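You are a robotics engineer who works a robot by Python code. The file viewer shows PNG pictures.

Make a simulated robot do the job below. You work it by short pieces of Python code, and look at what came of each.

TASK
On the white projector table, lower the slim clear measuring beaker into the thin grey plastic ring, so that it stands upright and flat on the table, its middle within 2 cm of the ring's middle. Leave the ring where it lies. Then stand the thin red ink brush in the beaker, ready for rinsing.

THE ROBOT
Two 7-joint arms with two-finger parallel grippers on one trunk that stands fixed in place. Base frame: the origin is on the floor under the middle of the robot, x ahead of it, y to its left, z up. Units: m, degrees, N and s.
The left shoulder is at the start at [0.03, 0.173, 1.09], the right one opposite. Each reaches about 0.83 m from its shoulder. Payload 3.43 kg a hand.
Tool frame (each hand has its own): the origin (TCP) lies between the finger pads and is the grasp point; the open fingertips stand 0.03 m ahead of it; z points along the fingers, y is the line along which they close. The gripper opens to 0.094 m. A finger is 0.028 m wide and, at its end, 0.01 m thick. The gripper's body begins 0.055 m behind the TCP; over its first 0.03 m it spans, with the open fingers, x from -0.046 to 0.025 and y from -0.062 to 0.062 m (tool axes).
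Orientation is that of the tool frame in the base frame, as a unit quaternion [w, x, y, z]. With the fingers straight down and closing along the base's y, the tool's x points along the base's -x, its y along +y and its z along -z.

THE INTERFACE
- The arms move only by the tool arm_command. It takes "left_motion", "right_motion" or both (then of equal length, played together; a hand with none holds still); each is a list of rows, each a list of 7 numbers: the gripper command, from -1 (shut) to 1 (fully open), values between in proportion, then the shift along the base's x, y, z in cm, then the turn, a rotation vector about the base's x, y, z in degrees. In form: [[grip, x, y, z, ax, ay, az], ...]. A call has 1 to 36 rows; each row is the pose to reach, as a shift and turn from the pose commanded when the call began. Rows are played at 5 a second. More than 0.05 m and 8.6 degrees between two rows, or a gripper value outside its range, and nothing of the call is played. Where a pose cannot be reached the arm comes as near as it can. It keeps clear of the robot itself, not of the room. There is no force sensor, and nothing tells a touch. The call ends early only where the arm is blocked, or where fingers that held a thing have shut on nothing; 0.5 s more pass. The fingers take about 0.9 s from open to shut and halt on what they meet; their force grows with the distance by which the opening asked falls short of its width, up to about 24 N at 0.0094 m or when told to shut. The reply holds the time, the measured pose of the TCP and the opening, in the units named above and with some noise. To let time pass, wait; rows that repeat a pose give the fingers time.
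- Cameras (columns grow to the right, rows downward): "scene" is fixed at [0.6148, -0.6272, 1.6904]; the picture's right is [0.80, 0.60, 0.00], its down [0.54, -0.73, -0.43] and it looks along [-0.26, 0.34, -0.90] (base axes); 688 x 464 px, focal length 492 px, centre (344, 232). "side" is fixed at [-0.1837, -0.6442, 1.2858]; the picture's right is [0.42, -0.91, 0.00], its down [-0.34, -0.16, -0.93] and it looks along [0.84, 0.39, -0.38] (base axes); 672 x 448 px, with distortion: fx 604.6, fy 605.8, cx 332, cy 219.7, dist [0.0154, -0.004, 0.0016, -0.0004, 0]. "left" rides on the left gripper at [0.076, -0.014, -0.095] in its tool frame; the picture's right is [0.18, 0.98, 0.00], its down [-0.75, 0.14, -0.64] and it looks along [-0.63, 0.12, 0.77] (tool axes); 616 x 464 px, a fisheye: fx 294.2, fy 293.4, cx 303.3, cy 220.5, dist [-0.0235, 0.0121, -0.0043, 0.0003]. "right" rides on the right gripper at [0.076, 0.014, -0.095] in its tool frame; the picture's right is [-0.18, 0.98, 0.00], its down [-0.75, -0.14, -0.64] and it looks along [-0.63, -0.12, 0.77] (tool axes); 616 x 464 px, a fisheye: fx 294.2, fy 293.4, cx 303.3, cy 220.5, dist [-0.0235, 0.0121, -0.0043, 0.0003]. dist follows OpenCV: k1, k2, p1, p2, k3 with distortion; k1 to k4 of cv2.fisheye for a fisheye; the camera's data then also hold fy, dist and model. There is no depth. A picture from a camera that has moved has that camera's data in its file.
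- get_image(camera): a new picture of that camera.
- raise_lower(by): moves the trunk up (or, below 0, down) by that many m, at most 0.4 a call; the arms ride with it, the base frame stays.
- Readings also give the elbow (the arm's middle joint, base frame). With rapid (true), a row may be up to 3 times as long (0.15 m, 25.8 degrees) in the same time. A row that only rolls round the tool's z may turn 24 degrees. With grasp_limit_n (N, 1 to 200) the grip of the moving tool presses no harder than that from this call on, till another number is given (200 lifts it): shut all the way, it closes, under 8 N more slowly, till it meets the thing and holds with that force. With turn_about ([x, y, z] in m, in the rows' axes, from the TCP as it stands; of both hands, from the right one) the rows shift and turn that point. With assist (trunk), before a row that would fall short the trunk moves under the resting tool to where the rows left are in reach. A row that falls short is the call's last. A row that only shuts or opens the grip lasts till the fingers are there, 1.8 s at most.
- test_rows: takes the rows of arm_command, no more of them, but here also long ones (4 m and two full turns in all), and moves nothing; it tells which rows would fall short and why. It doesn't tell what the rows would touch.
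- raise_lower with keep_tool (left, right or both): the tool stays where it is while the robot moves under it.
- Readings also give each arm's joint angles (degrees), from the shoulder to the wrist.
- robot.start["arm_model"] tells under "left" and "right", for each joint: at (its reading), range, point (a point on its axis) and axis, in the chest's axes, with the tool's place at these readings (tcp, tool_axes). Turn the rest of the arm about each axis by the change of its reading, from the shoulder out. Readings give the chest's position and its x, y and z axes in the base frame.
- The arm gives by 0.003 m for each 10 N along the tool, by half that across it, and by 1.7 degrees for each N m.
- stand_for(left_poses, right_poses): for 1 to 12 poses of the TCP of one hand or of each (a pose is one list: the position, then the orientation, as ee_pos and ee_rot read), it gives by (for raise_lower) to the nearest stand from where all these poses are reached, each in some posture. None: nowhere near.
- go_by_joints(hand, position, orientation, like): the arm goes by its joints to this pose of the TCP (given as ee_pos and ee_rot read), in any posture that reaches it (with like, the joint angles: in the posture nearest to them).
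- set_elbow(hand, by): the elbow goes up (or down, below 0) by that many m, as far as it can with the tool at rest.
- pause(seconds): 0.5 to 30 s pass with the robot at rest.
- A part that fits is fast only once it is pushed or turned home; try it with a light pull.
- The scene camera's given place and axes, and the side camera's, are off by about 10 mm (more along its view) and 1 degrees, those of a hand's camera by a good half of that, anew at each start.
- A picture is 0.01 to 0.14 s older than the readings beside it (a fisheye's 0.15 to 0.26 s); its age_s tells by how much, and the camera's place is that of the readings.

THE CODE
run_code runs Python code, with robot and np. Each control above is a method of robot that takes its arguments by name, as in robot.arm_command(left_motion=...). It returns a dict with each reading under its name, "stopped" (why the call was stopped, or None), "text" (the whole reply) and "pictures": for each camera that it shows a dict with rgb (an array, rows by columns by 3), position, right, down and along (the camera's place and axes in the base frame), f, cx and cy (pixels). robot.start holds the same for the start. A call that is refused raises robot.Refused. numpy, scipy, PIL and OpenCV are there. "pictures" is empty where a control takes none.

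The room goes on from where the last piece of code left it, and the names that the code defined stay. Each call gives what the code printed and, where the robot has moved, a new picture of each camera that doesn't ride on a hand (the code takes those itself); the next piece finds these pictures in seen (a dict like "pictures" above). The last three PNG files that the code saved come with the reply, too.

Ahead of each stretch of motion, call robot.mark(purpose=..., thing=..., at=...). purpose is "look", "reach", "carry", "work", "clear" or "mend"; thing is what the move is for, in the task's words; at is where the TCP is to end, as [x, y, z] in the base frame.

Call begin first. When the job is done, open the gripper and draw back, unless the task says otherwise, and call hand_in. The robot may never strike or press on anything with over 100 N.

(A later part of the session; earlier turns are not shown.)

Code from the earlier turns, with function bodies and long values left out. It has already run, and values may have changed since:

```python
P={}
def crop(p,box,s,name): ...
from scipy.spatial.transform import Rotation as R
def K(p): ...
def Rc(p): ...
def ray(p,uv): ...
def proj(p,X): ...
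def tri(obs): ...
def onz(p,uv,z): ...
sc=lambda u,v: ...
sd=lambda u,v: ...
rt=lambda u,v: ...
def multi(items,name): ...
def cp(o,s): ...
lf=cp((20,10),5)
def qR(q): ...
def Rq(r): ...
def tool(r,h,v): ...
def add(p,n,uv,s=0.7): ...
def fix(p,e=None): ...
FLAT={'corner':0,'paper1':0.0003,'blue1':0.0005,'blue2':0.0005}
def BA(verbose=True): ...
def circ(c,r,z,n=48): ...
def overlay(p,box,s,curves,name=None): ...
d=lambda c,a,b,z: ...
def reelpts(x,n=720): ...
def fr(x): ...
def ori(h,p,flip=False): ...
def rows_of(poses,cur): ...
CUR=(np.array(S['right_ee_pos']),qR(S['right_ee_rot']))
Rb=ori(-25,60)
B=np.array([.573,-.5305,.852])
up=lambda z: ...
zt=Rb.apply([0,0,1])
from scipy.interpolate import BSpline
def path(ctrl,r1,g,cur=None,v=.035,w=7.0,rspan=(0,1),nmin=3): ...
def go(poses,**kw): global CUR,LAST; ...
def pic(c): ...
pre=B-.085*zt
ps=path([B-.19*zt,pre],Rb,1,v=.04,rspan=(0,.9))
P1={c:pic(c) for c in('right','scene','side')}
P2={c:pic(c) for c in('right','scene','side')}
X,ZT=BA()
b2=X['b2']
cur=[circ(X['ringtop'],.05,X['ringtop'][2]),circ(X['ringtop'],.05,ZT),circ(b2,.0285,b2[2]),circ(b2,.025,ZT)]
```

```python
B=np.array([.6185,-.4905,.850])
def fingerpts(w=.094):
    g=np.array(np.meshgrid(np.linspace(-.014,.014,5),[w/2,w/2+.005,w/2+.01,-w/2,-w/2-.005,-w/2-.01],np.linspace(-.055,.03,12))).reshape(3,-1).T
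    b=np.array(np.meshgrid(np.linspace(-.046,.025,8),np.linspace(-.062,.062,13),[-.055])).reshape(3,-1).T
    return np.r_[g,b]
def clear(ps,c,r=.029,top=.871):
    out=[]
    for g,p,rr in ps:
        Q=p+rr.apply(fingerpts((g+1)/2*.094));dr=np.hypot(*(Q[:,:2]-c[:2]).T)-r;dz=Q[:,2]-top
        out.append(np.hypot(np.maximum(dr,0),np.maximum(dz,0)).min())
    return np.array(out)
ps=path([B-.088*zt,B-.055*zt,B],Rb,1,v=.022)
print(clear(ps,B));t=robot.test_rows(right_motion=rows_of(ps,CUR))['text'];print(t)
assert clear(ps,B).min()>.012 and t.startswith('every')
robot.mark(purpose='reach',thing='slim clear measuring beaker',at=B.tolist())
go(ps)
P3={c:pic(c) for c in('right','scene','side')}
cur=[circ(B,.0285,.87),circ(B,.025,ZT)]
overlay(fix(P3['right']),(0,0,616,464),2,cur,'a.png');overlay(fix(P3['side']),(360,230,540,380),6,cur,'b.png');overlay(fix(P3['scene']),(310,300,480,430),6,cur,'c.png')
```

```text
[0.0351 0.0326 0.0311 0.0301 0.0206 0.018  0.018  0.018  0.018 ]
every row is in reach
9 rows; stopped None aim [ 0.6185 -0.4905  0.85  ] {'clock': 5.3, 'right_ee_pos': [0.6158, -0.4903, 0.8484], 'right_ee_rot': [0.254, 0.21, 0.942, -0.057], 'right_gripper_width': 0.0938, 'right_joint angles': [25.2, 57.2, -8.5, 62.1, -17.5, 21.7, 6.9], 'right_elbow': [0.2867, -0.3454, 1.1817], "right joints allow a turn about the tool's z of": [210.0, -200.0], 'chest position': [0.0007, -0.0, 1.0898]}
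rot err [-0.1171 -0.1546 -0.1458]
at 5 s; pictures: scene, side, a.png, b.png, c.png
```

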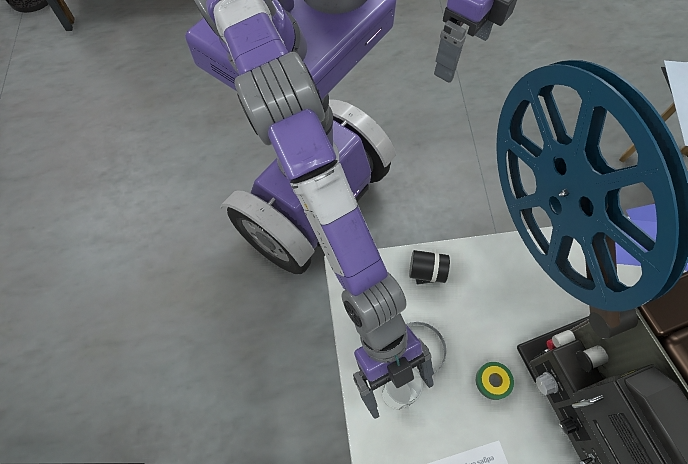

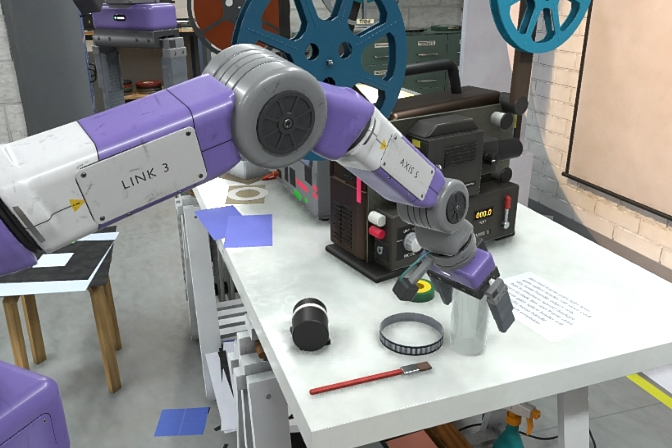

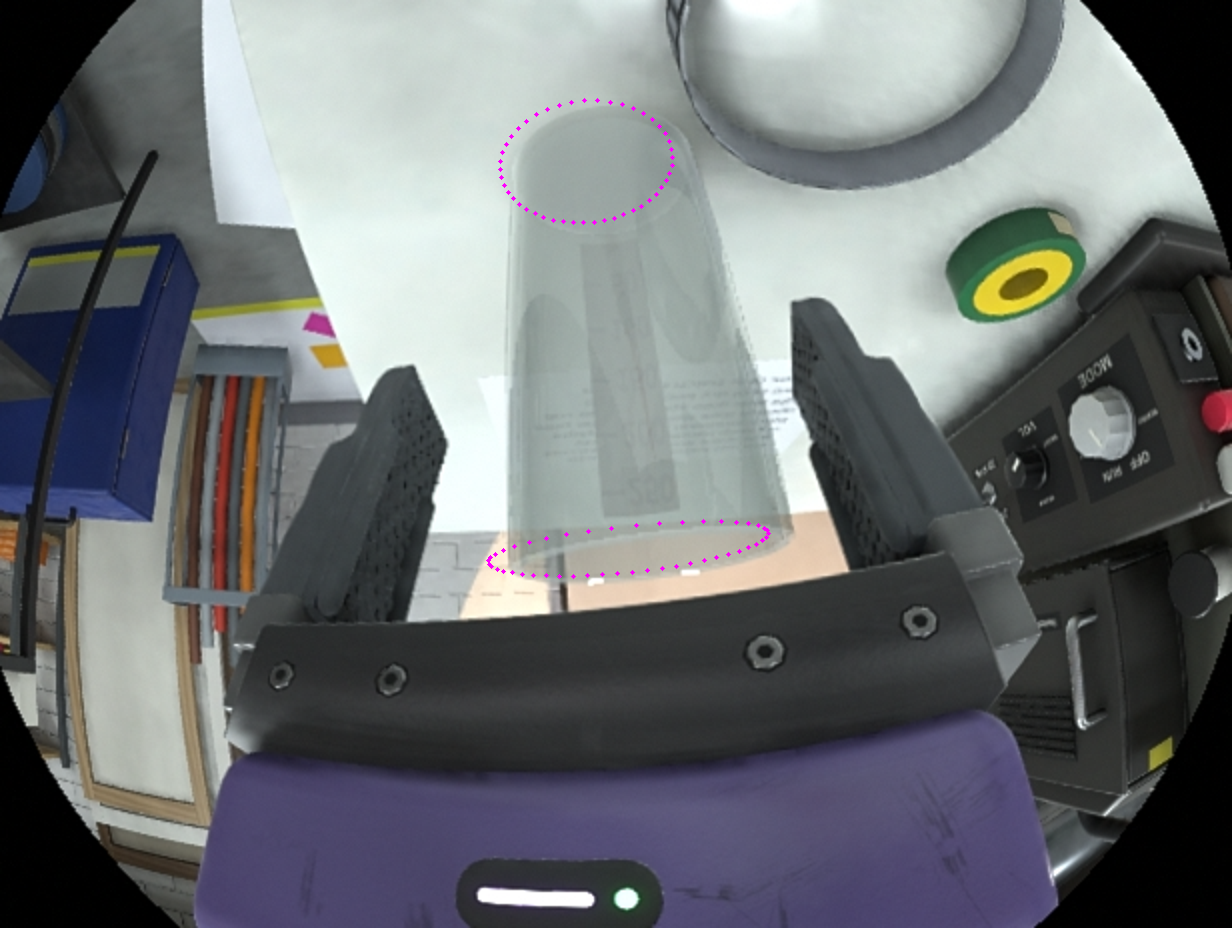

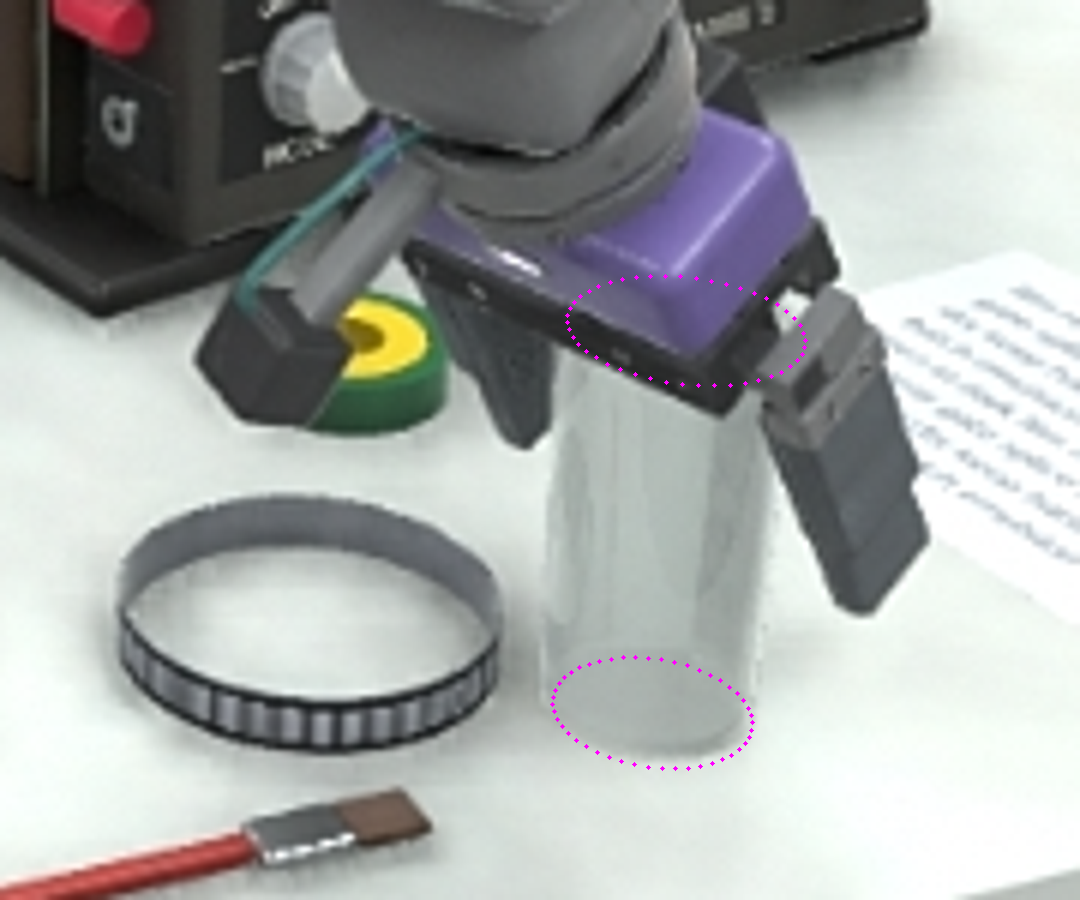

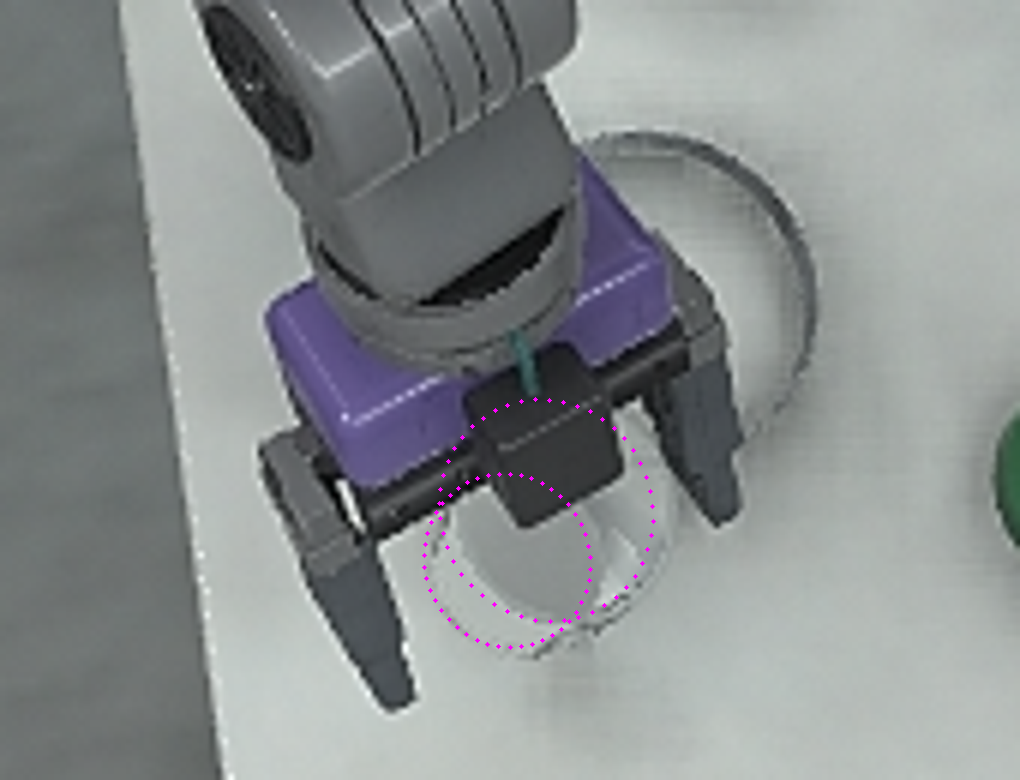

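```python
P4={c:pic(c) for c in('right','scene','side')}
Bn=np.array([.6225,-.4875,.85])
cur=[circ(Bn,.029,.8705),circ(Bn,.025,ZT),circ([.6105,-.4013],.05,.776),circ([.6105,-.4013],.05,.76)]
overlay(fix(P4['right']),(180,0,560,330),3,cur,'a.png');overlay(fix(P4['side']),(360,230,540,380),6,cur,'b.png');overlay(fix(P4['scene']),(310,300,480,430),6,cur,'c.png')
```

```text
at 5 s; pictures: a.png, b.png, c.png
```

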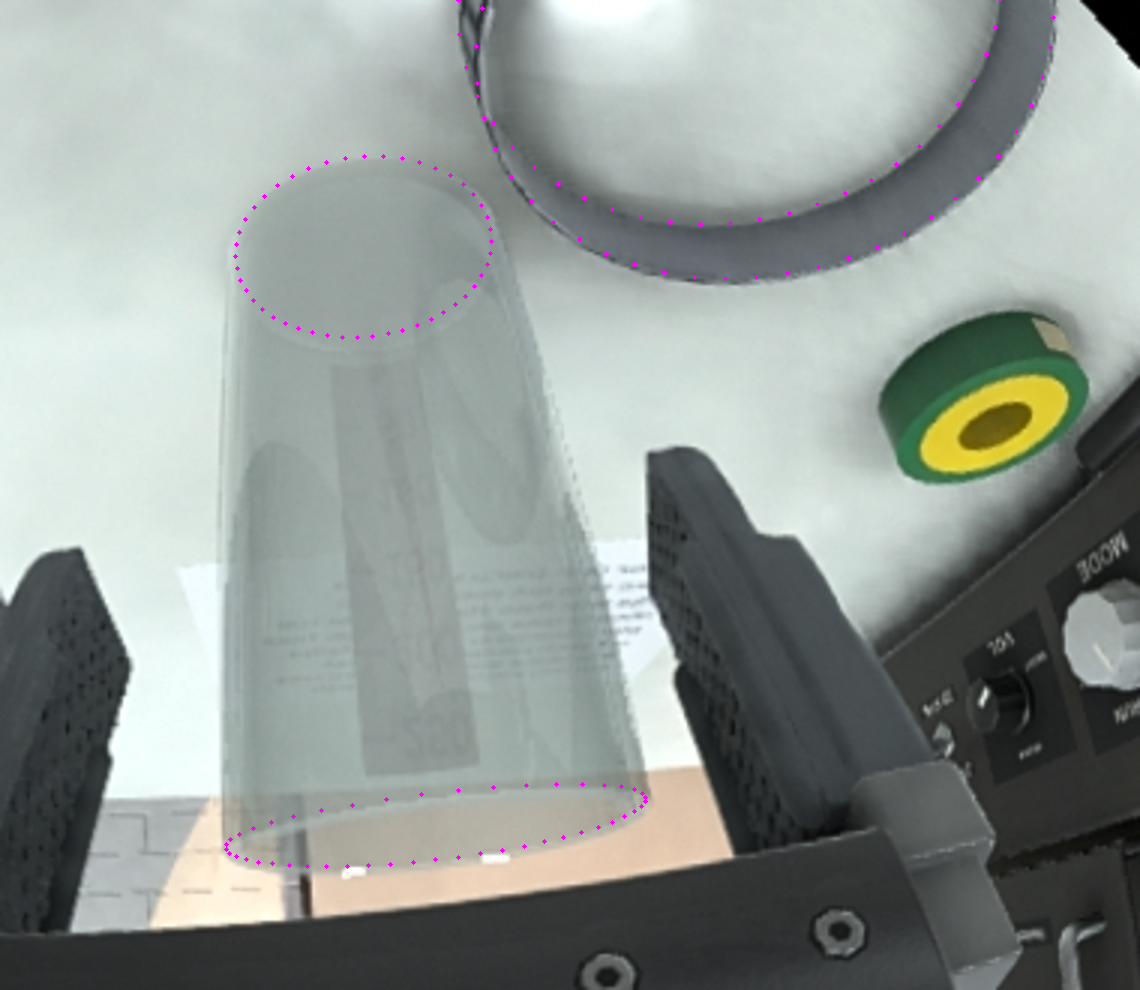

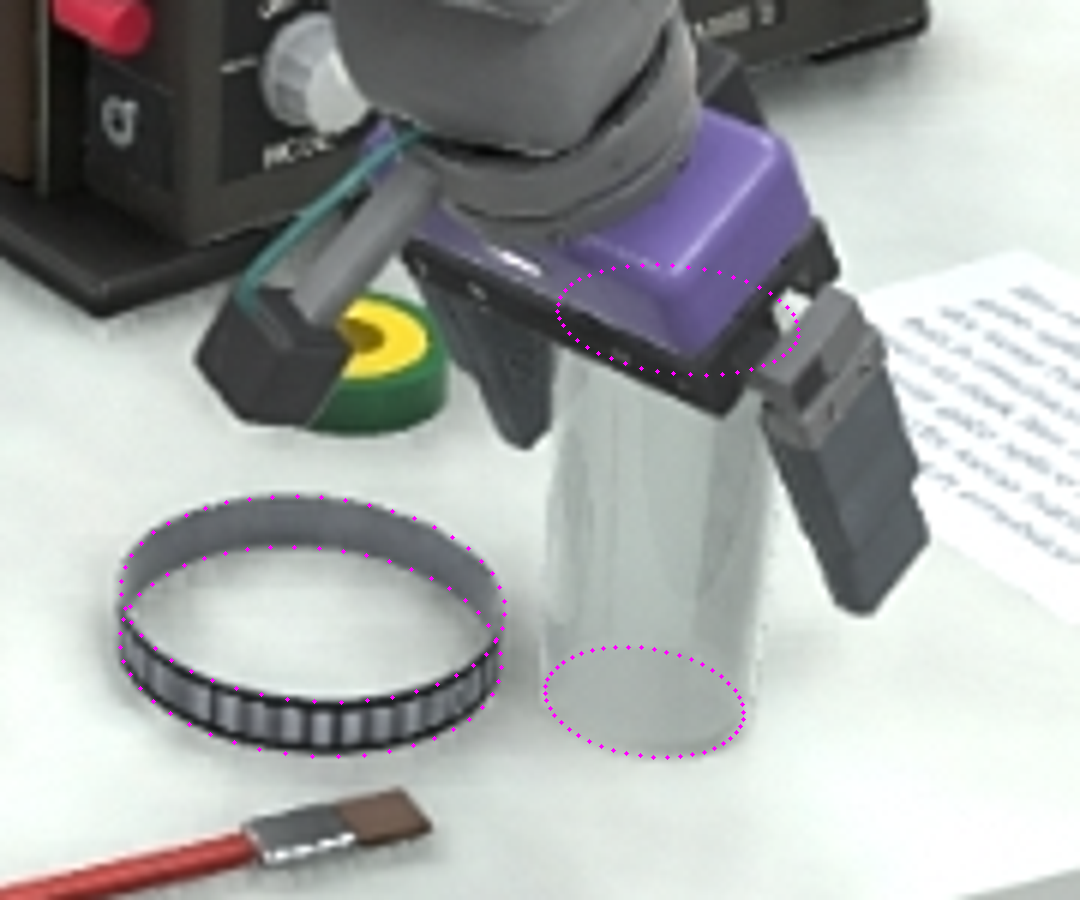

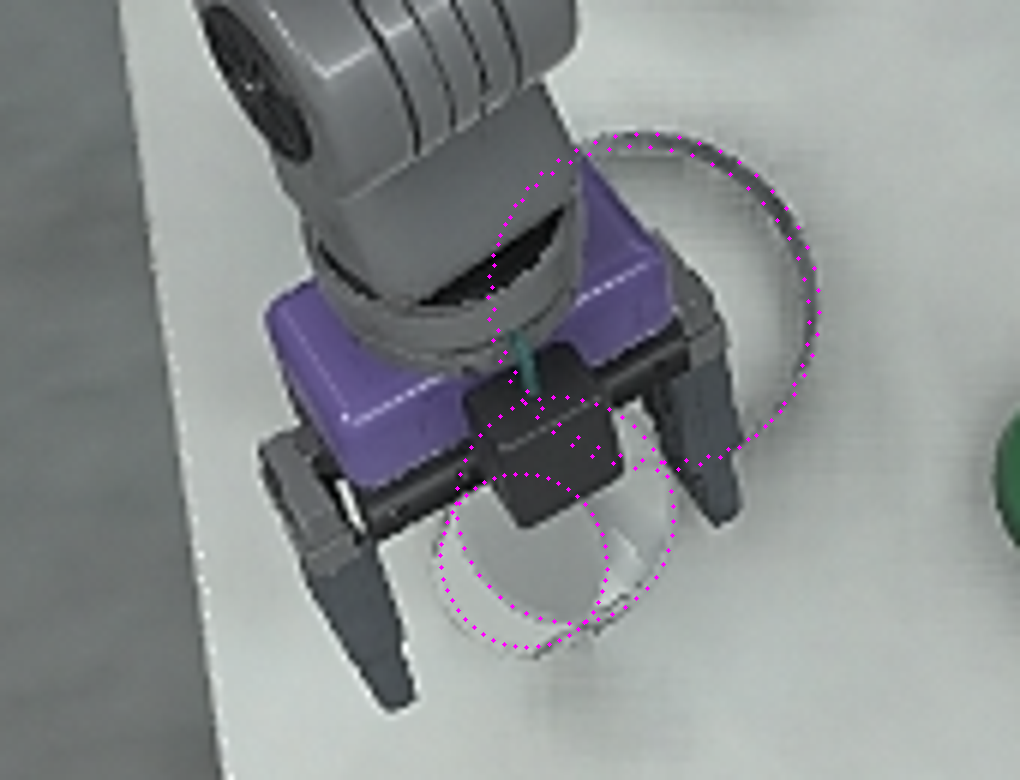

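```python
B=CUR[0]+[.0075,.0018,.002]
robot.mark(purpose='reach',thing='slim clear measuring beaker',at=B.tolist())
go([(.7,B,Rb),(-1,B,Rb)],grasp_limit_n=14)
GR=np.array(LAST['right_ee_pos'])
P5={c:pic(c) for c in('right','scene','side')}
overlay(fix(P5['right']),(180,0,560,330),3,cur,'a.png');overlay(fix(P5['scene']),(310,300,480,430),6,cur,'c.png')
```

```text
2 rows; stopped None aim [ 0.626  -0.4887  0.852 ] {'clock': 6.9, 'right_ee_pos': [0.6253, -0.4874, 0.8525], 'right_ee_rot': [0.254, 0.21, 0.942, -0.057], 'right_gripper_width': 0.0628, 'right_joint angles': [24.7, 58.2, -8.5, 59.7, -17.3, 23.2, 7.1], 'right_elbow': [0.2965, -0.3431, 1.1785], "right joints allow a turn about the tool's z of": [210.0, -200.0], 'chest position': [0.0006, -0.0, 1.0898]}
rot err [-0.1171 -0.1546 -0.1458]
at 7 s; pictures: scene, side, a.png, c.png
```

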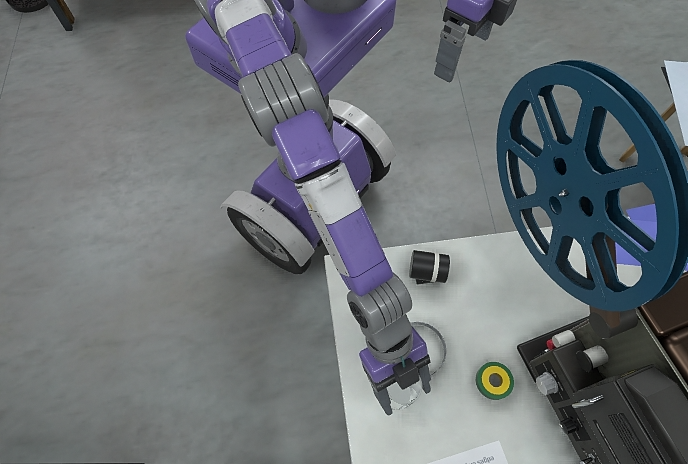

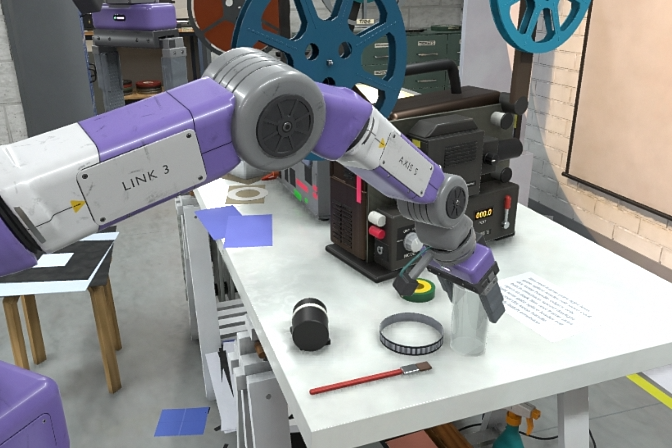

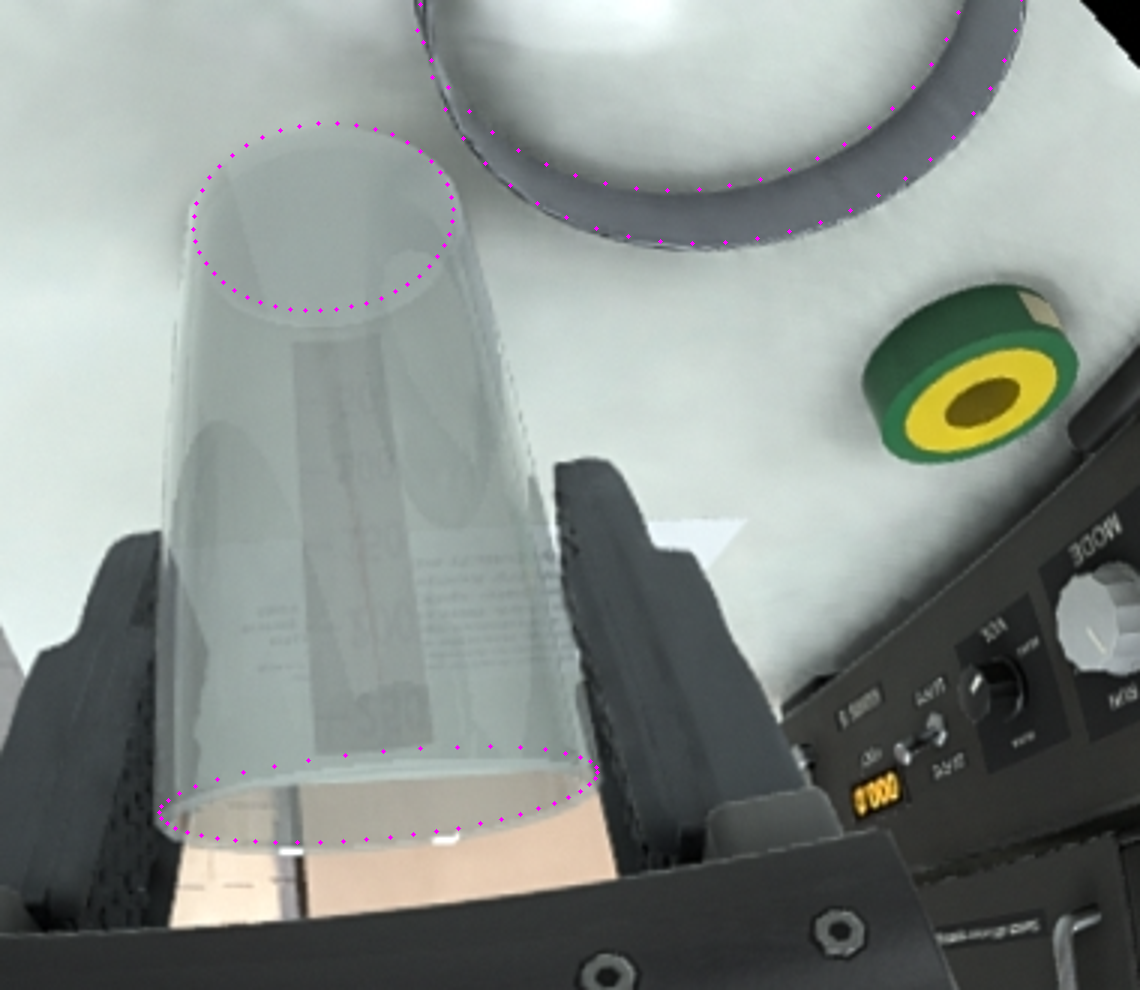

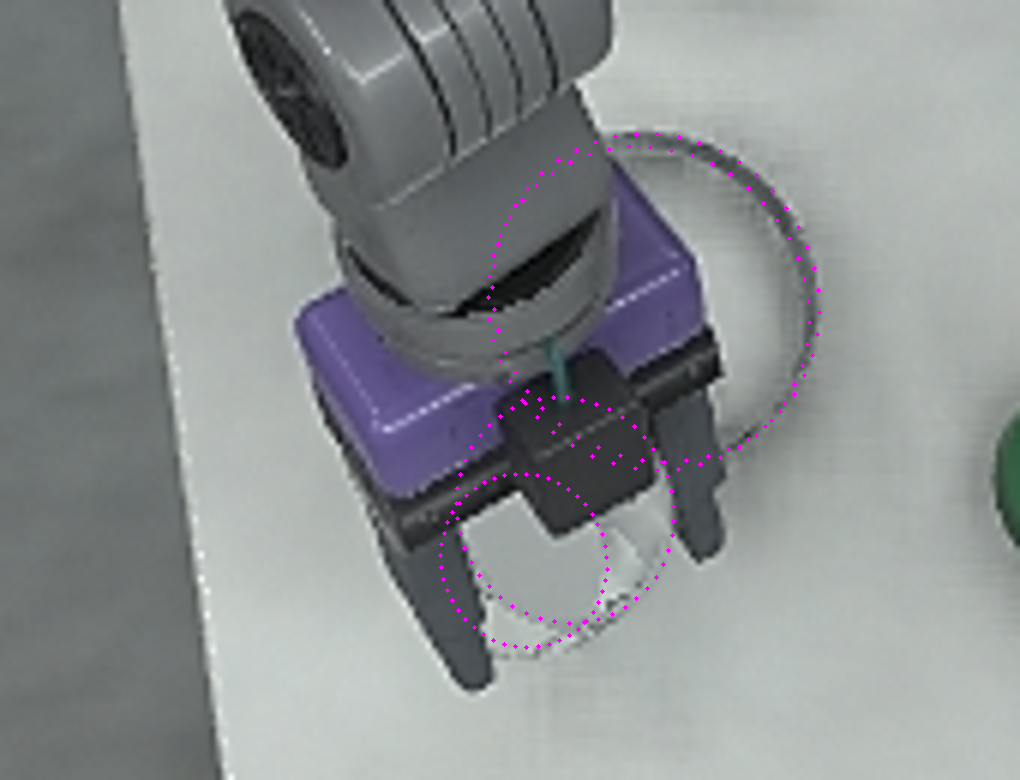

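```python
r=robot.get_image(camera='right');print(r['text'])
RING=np.array([.6105,-.4013,0]);G=B+np.r_[RING[:2]-[.6228,-.4876],0]
ps=path([B+up(.05),G+up(.055),G+up(.028)],Rb,-1,v=.022)
print(np.array([p[1] for p in ps])-B)
robot.mark(purpose='carry',thing='slim clear measuring beaker',at=G.tolist())
go(ps)
P6={c:pic(c) for c in('right','scene','side')}
cur=[circ(RING,.029,.8705+.028),circ(RING,.025,ZT+.028),circ(RING,.05,.776),circ(RING,.05,.76)]
overlay(fix(P6['right']),(140,0,520,330),3,cur,'a.png');overlay(fix(P6['side']),(330,220,510,380),6,cur,'b.png');overlay(fix(P6['scene']),(340,280,510,410),6,cur,'c.png')
```

```text
taken
[[-0.      0.0002  0.0064]
 [-0.0003  0.0019  0.0191]
 [-0.0014  0.0095  0.0365]
 [-0.0035  0.0243  0.0483]
 [-0.0061  0.0427  0.0525]
 [-0.0088  0.0617  0.052 ]
 [-0.0113  0.0792  0.0451]
 [-0.0122  0.0856  0.0343]
 [-0.0123  0.0863  0.028 ]]
9 rows; stopped None aim [ 0.6137 -0.4024  0.88  ] {'clock': 9.0, 'right_ee_pos': [0.6135, -0.4005, 0.8809], 'right_ee_rot': [0.254, 0.21, 0.942, -0.057], 'right_gripper_width': 0.0627, 'right_joint angles': [8.4, 50.3, -20.1, 79.0, -19.3, 15.7, 20.7], 'right_elbow': [0.2968, -0.2844, 1.2425], "right joints allow a turn about the tool's z of": [210.0, -230.0], 'chest position': [0.0007, -0.0, 1.0897]}
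rot err [-0.1171 -0.1546 -0.1458]
at 9 s; pictures: scene, side, a.png, b.png, c.png
```

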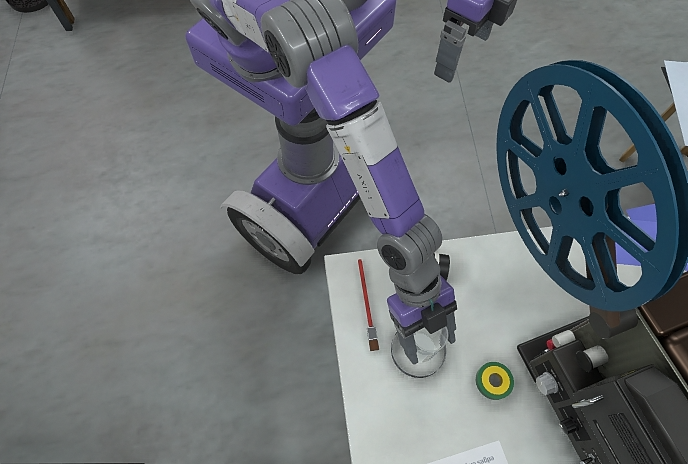

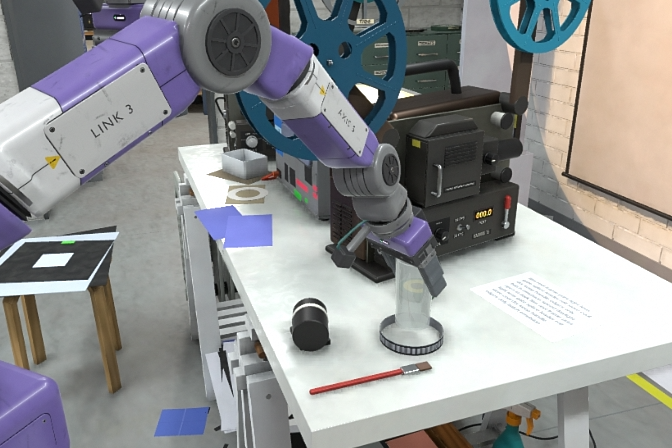

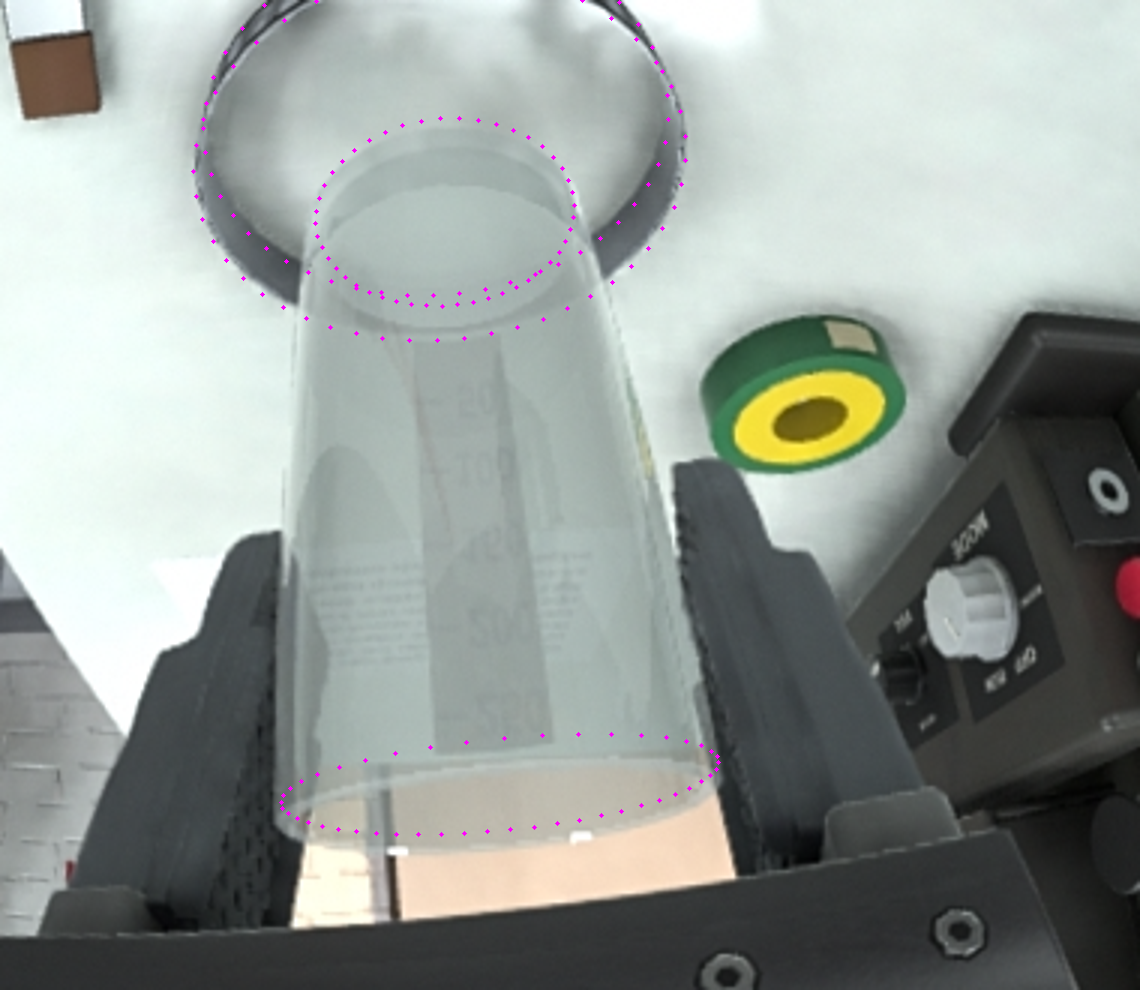

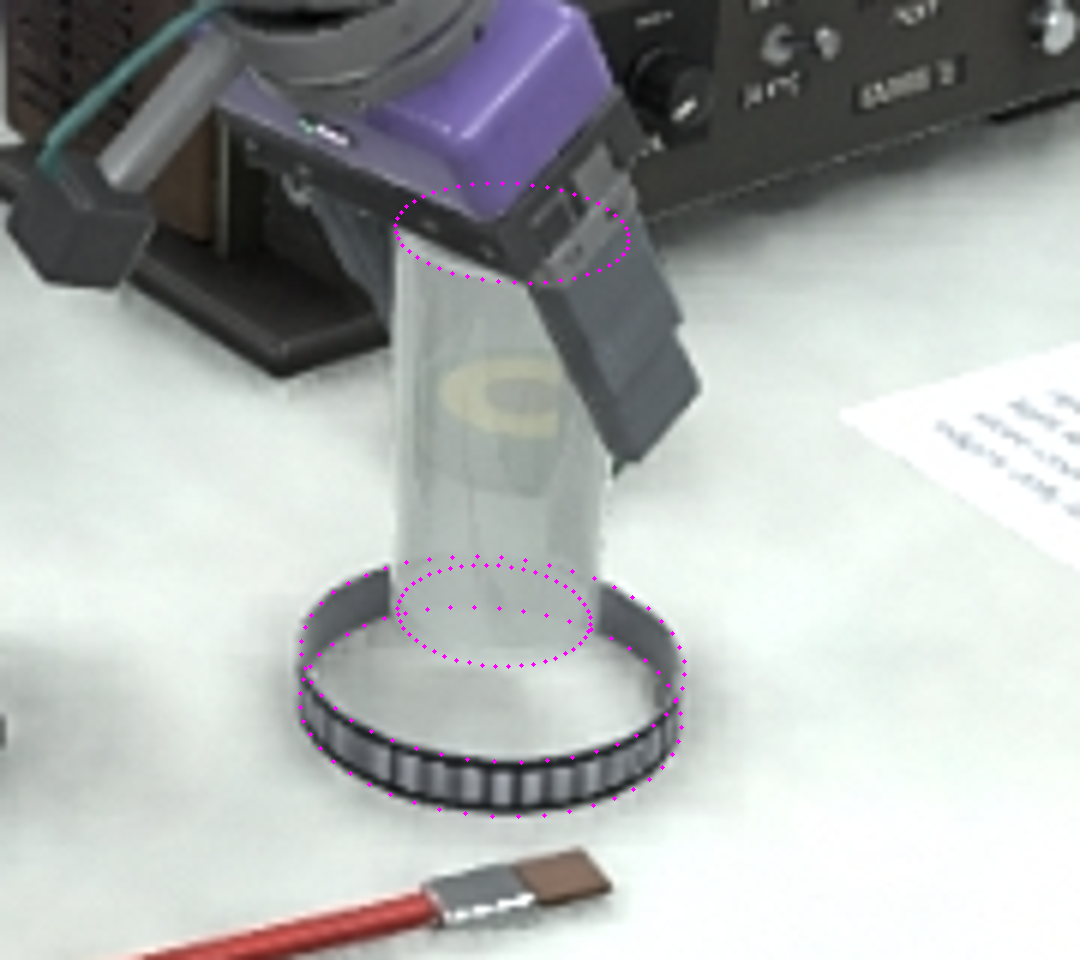

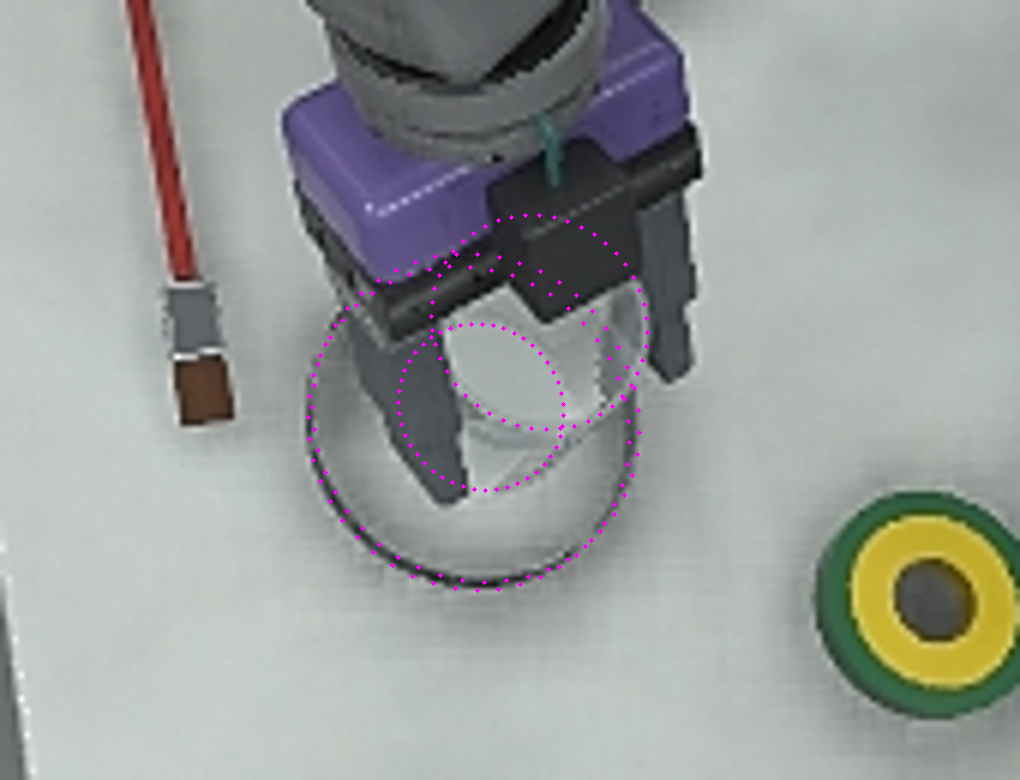

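```python
G2=G+[-.0005,-.0005,-.0012]
robot.mark(purpose='carry',thing='slim clear measuring beaker',at=G2.tolist())
go([(-1,G2+up(z),Rb) for z in (.022,.013,.006,.002,0)])
P7={c:pic(c) for c in('right','scene','side')}
cur=[circ(RING,.029,.8715),circ(RING,.025,ZT),circ(RING,.05,.776),circ(RING,.05,.76)]
overlay(fix(P7['right']),(140,0,520,330),3,cur,'a.png');overlay(fix(P7['side']),(330,220,510,380),6,[],'b.png')
```

```text
5 rows; stopped None aim [ 0.6132 -0.4029  0.8508] {'clock': 10.3, 'right_ee_pos': [0.6121, -0.4011, 0.8515], 'right_ee_rot': [0.254, 0.21, 0.942, -0.057], 'right_gripper_width': 0.0627, 'right_joint angles': [9.5, 53.9, -20.4, 78.0, -19.1, 13.0, 21.1], 'right_elbow': [0.3023, -0.2827, 1.2263], "right joints allow a turn about the tool's z of": [220.0, -230.0], 'chest position': [0.0005, 0.0002, 1.0898]}
rot err [-0.1171 -0.1546 -0.1458]
at 10 s; pictures: scene, side, a.png, b.png
```

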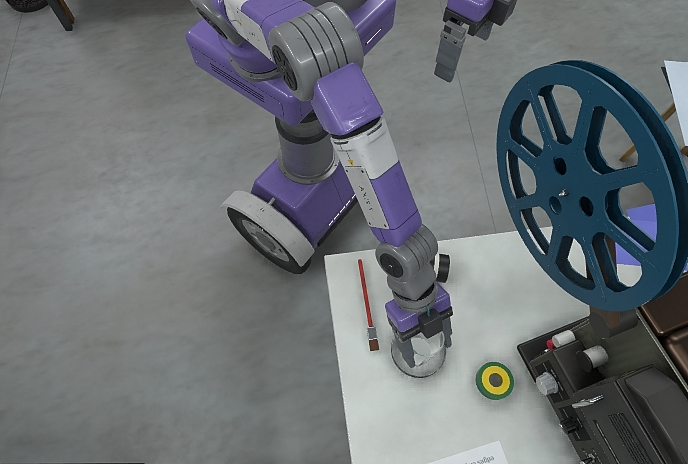

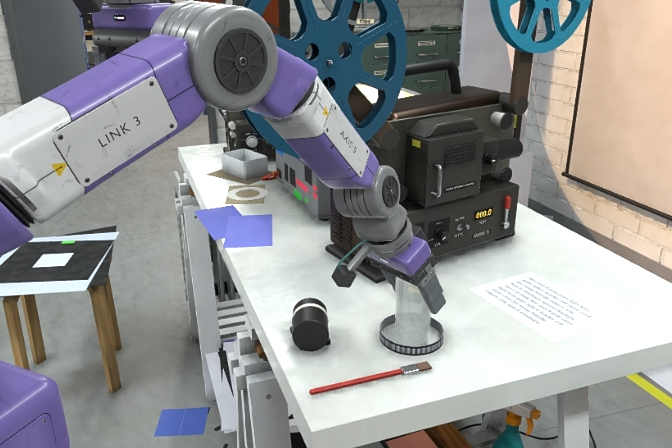

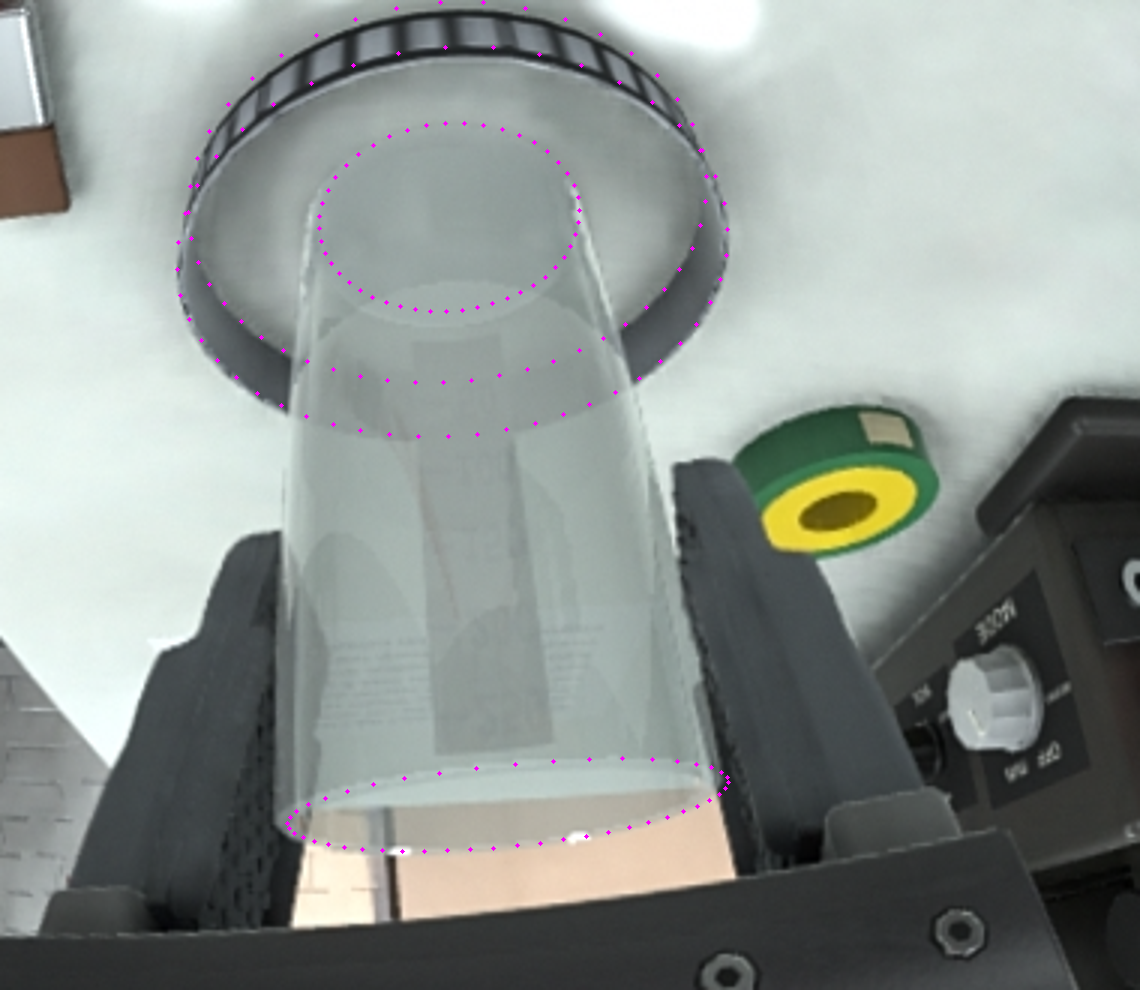

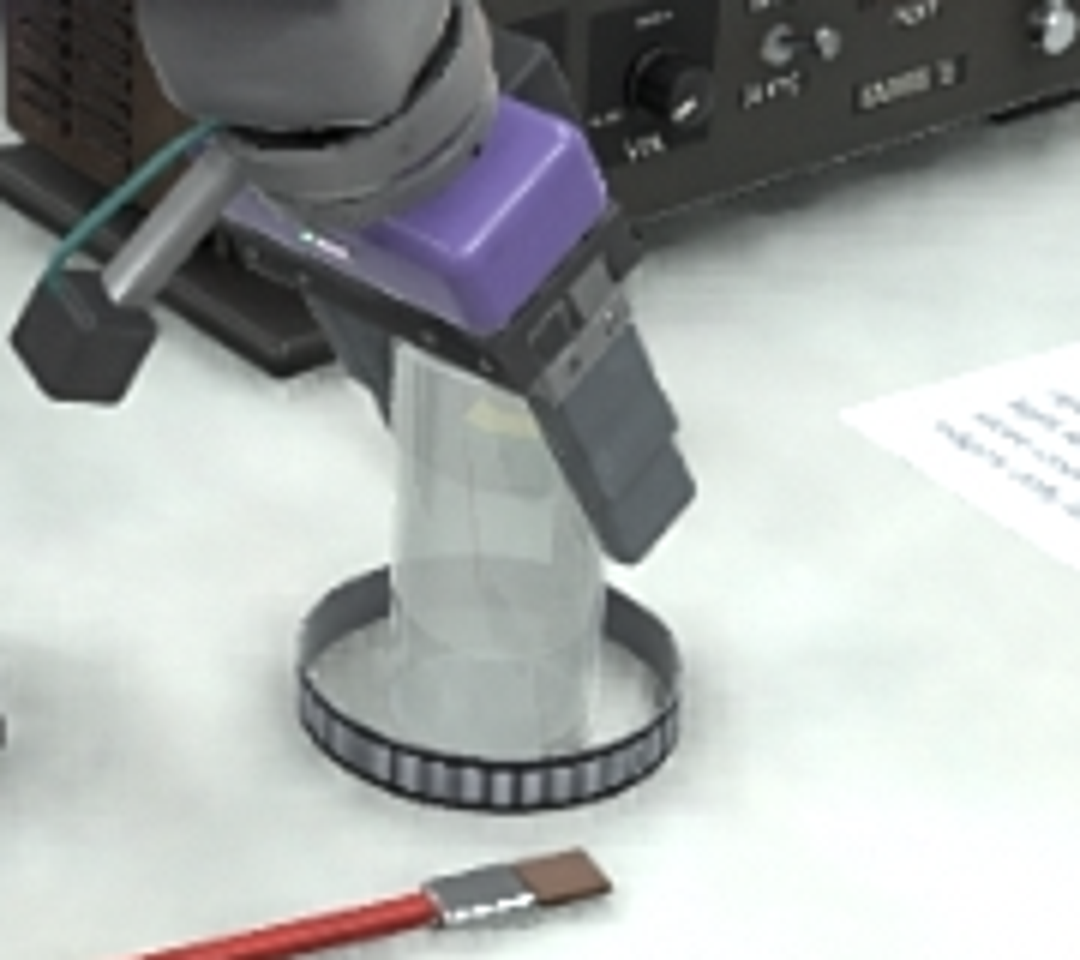

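```python
u=X['btip']-X['hend'];u[2]=0;u/=np.linalg.norm(u);hb=np.degrees(np.arctan2(u[1],u[0]));Rbr=ori(hb,90)
H=X['hend']+.033*u;H[2]=.792
back=G2-.075*zt
p1=[(1,G2,Rb)]+path([back],Rb,1,v=.03)
p2=path([back+[-.04,.02,.005],[H[0],H[1],.90],H+up(.04)],Rbr,lambda f:float(np.interp(f,[.1,.7],[1,-.1])),cur=(back,Rb),v=.035,rspan=(0,.9))
print(hb,clear(p1+p2,RING,.032));t=robot.test_rows(right_motion=rows_of(p1+p2,CUR))['text'];print(t);assert t.startswith('every')
robot.mark(purpose='clear',thing='slim clear measuring beaker',at=back.tolist())
r=go(p1);assert not r['stopped']
robot.mark(purpose='reach',thing='thin red ink brush',at=H.tolist())
go(p2)
P8={c:pic(c) for c in('scene','side','right')}
line=np.linspace(X['hend'],X['btip'],20)
overlay(fix(P8['right']),(0,0,616,464),2,cur+[line],'a.png');overlay(fix(P8['side']),(280,220,510,420),5,cur+[line],'b.png');overlay(fix(P8['scene']),(310,200,480,400),5,[],'c.png')
```

```text
-44.883969370345724 [0.0147 0.0147 0.0147 0.0147 0.0206 0.0261 0.0304 0.0361 0.0474 0.0645
 0.0849 0.1061 0.096  0.0882 0.086 ]
every row is in reach
6 rows; stopped None aim [ 0.5792 -0.3871  0.9158] {'clock': 12.7, 'right_ee_pos': [0.5801, -0.386, 0.914], 'right_ee_rot': [0.254, 0.21, 0.942, -0.057], 'right_gripper_width': 0.0935, 'right_joint angles': [2.5, 42.1, -24.7, 90.6, -19.9, 13.4, 22.1], 'right_elbow': [0.2687, -0.2706, 1.2874], "right joints allow a turn about the tool's z of": [210.0, -230.0], 'chest position': [0.0007, -0.0001, 1.0898]}
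rot err [-0.1171 -0.1546 -0.1458]
9 rows; stopped None aim [ 0.4398 -0.3445  0.832 ] {'clock': 14.9, 'right_ee_pos': [0.4408, -0.3437, 0.8313], 'right_ee_rot': [0.001, 0.381, 0.925, -0.002], 'right_gripper_width': 0.0416, 'right_joint angles': [8.1, 42.5, -20.8, 101.7, -9.5, 30.0, 30.0], 'right_elbow': [0.2667, -0.2931, 1.2751], "right joints allow a turn about the tool's z of": [170.0, -240.0], 'chest position': [0.0005, -0.0, 1.0894]}
rot err [-0.2555 -0.0184  0.1112]
at 15 s; pictures: scene, side, a.png, b.png, c.png
```

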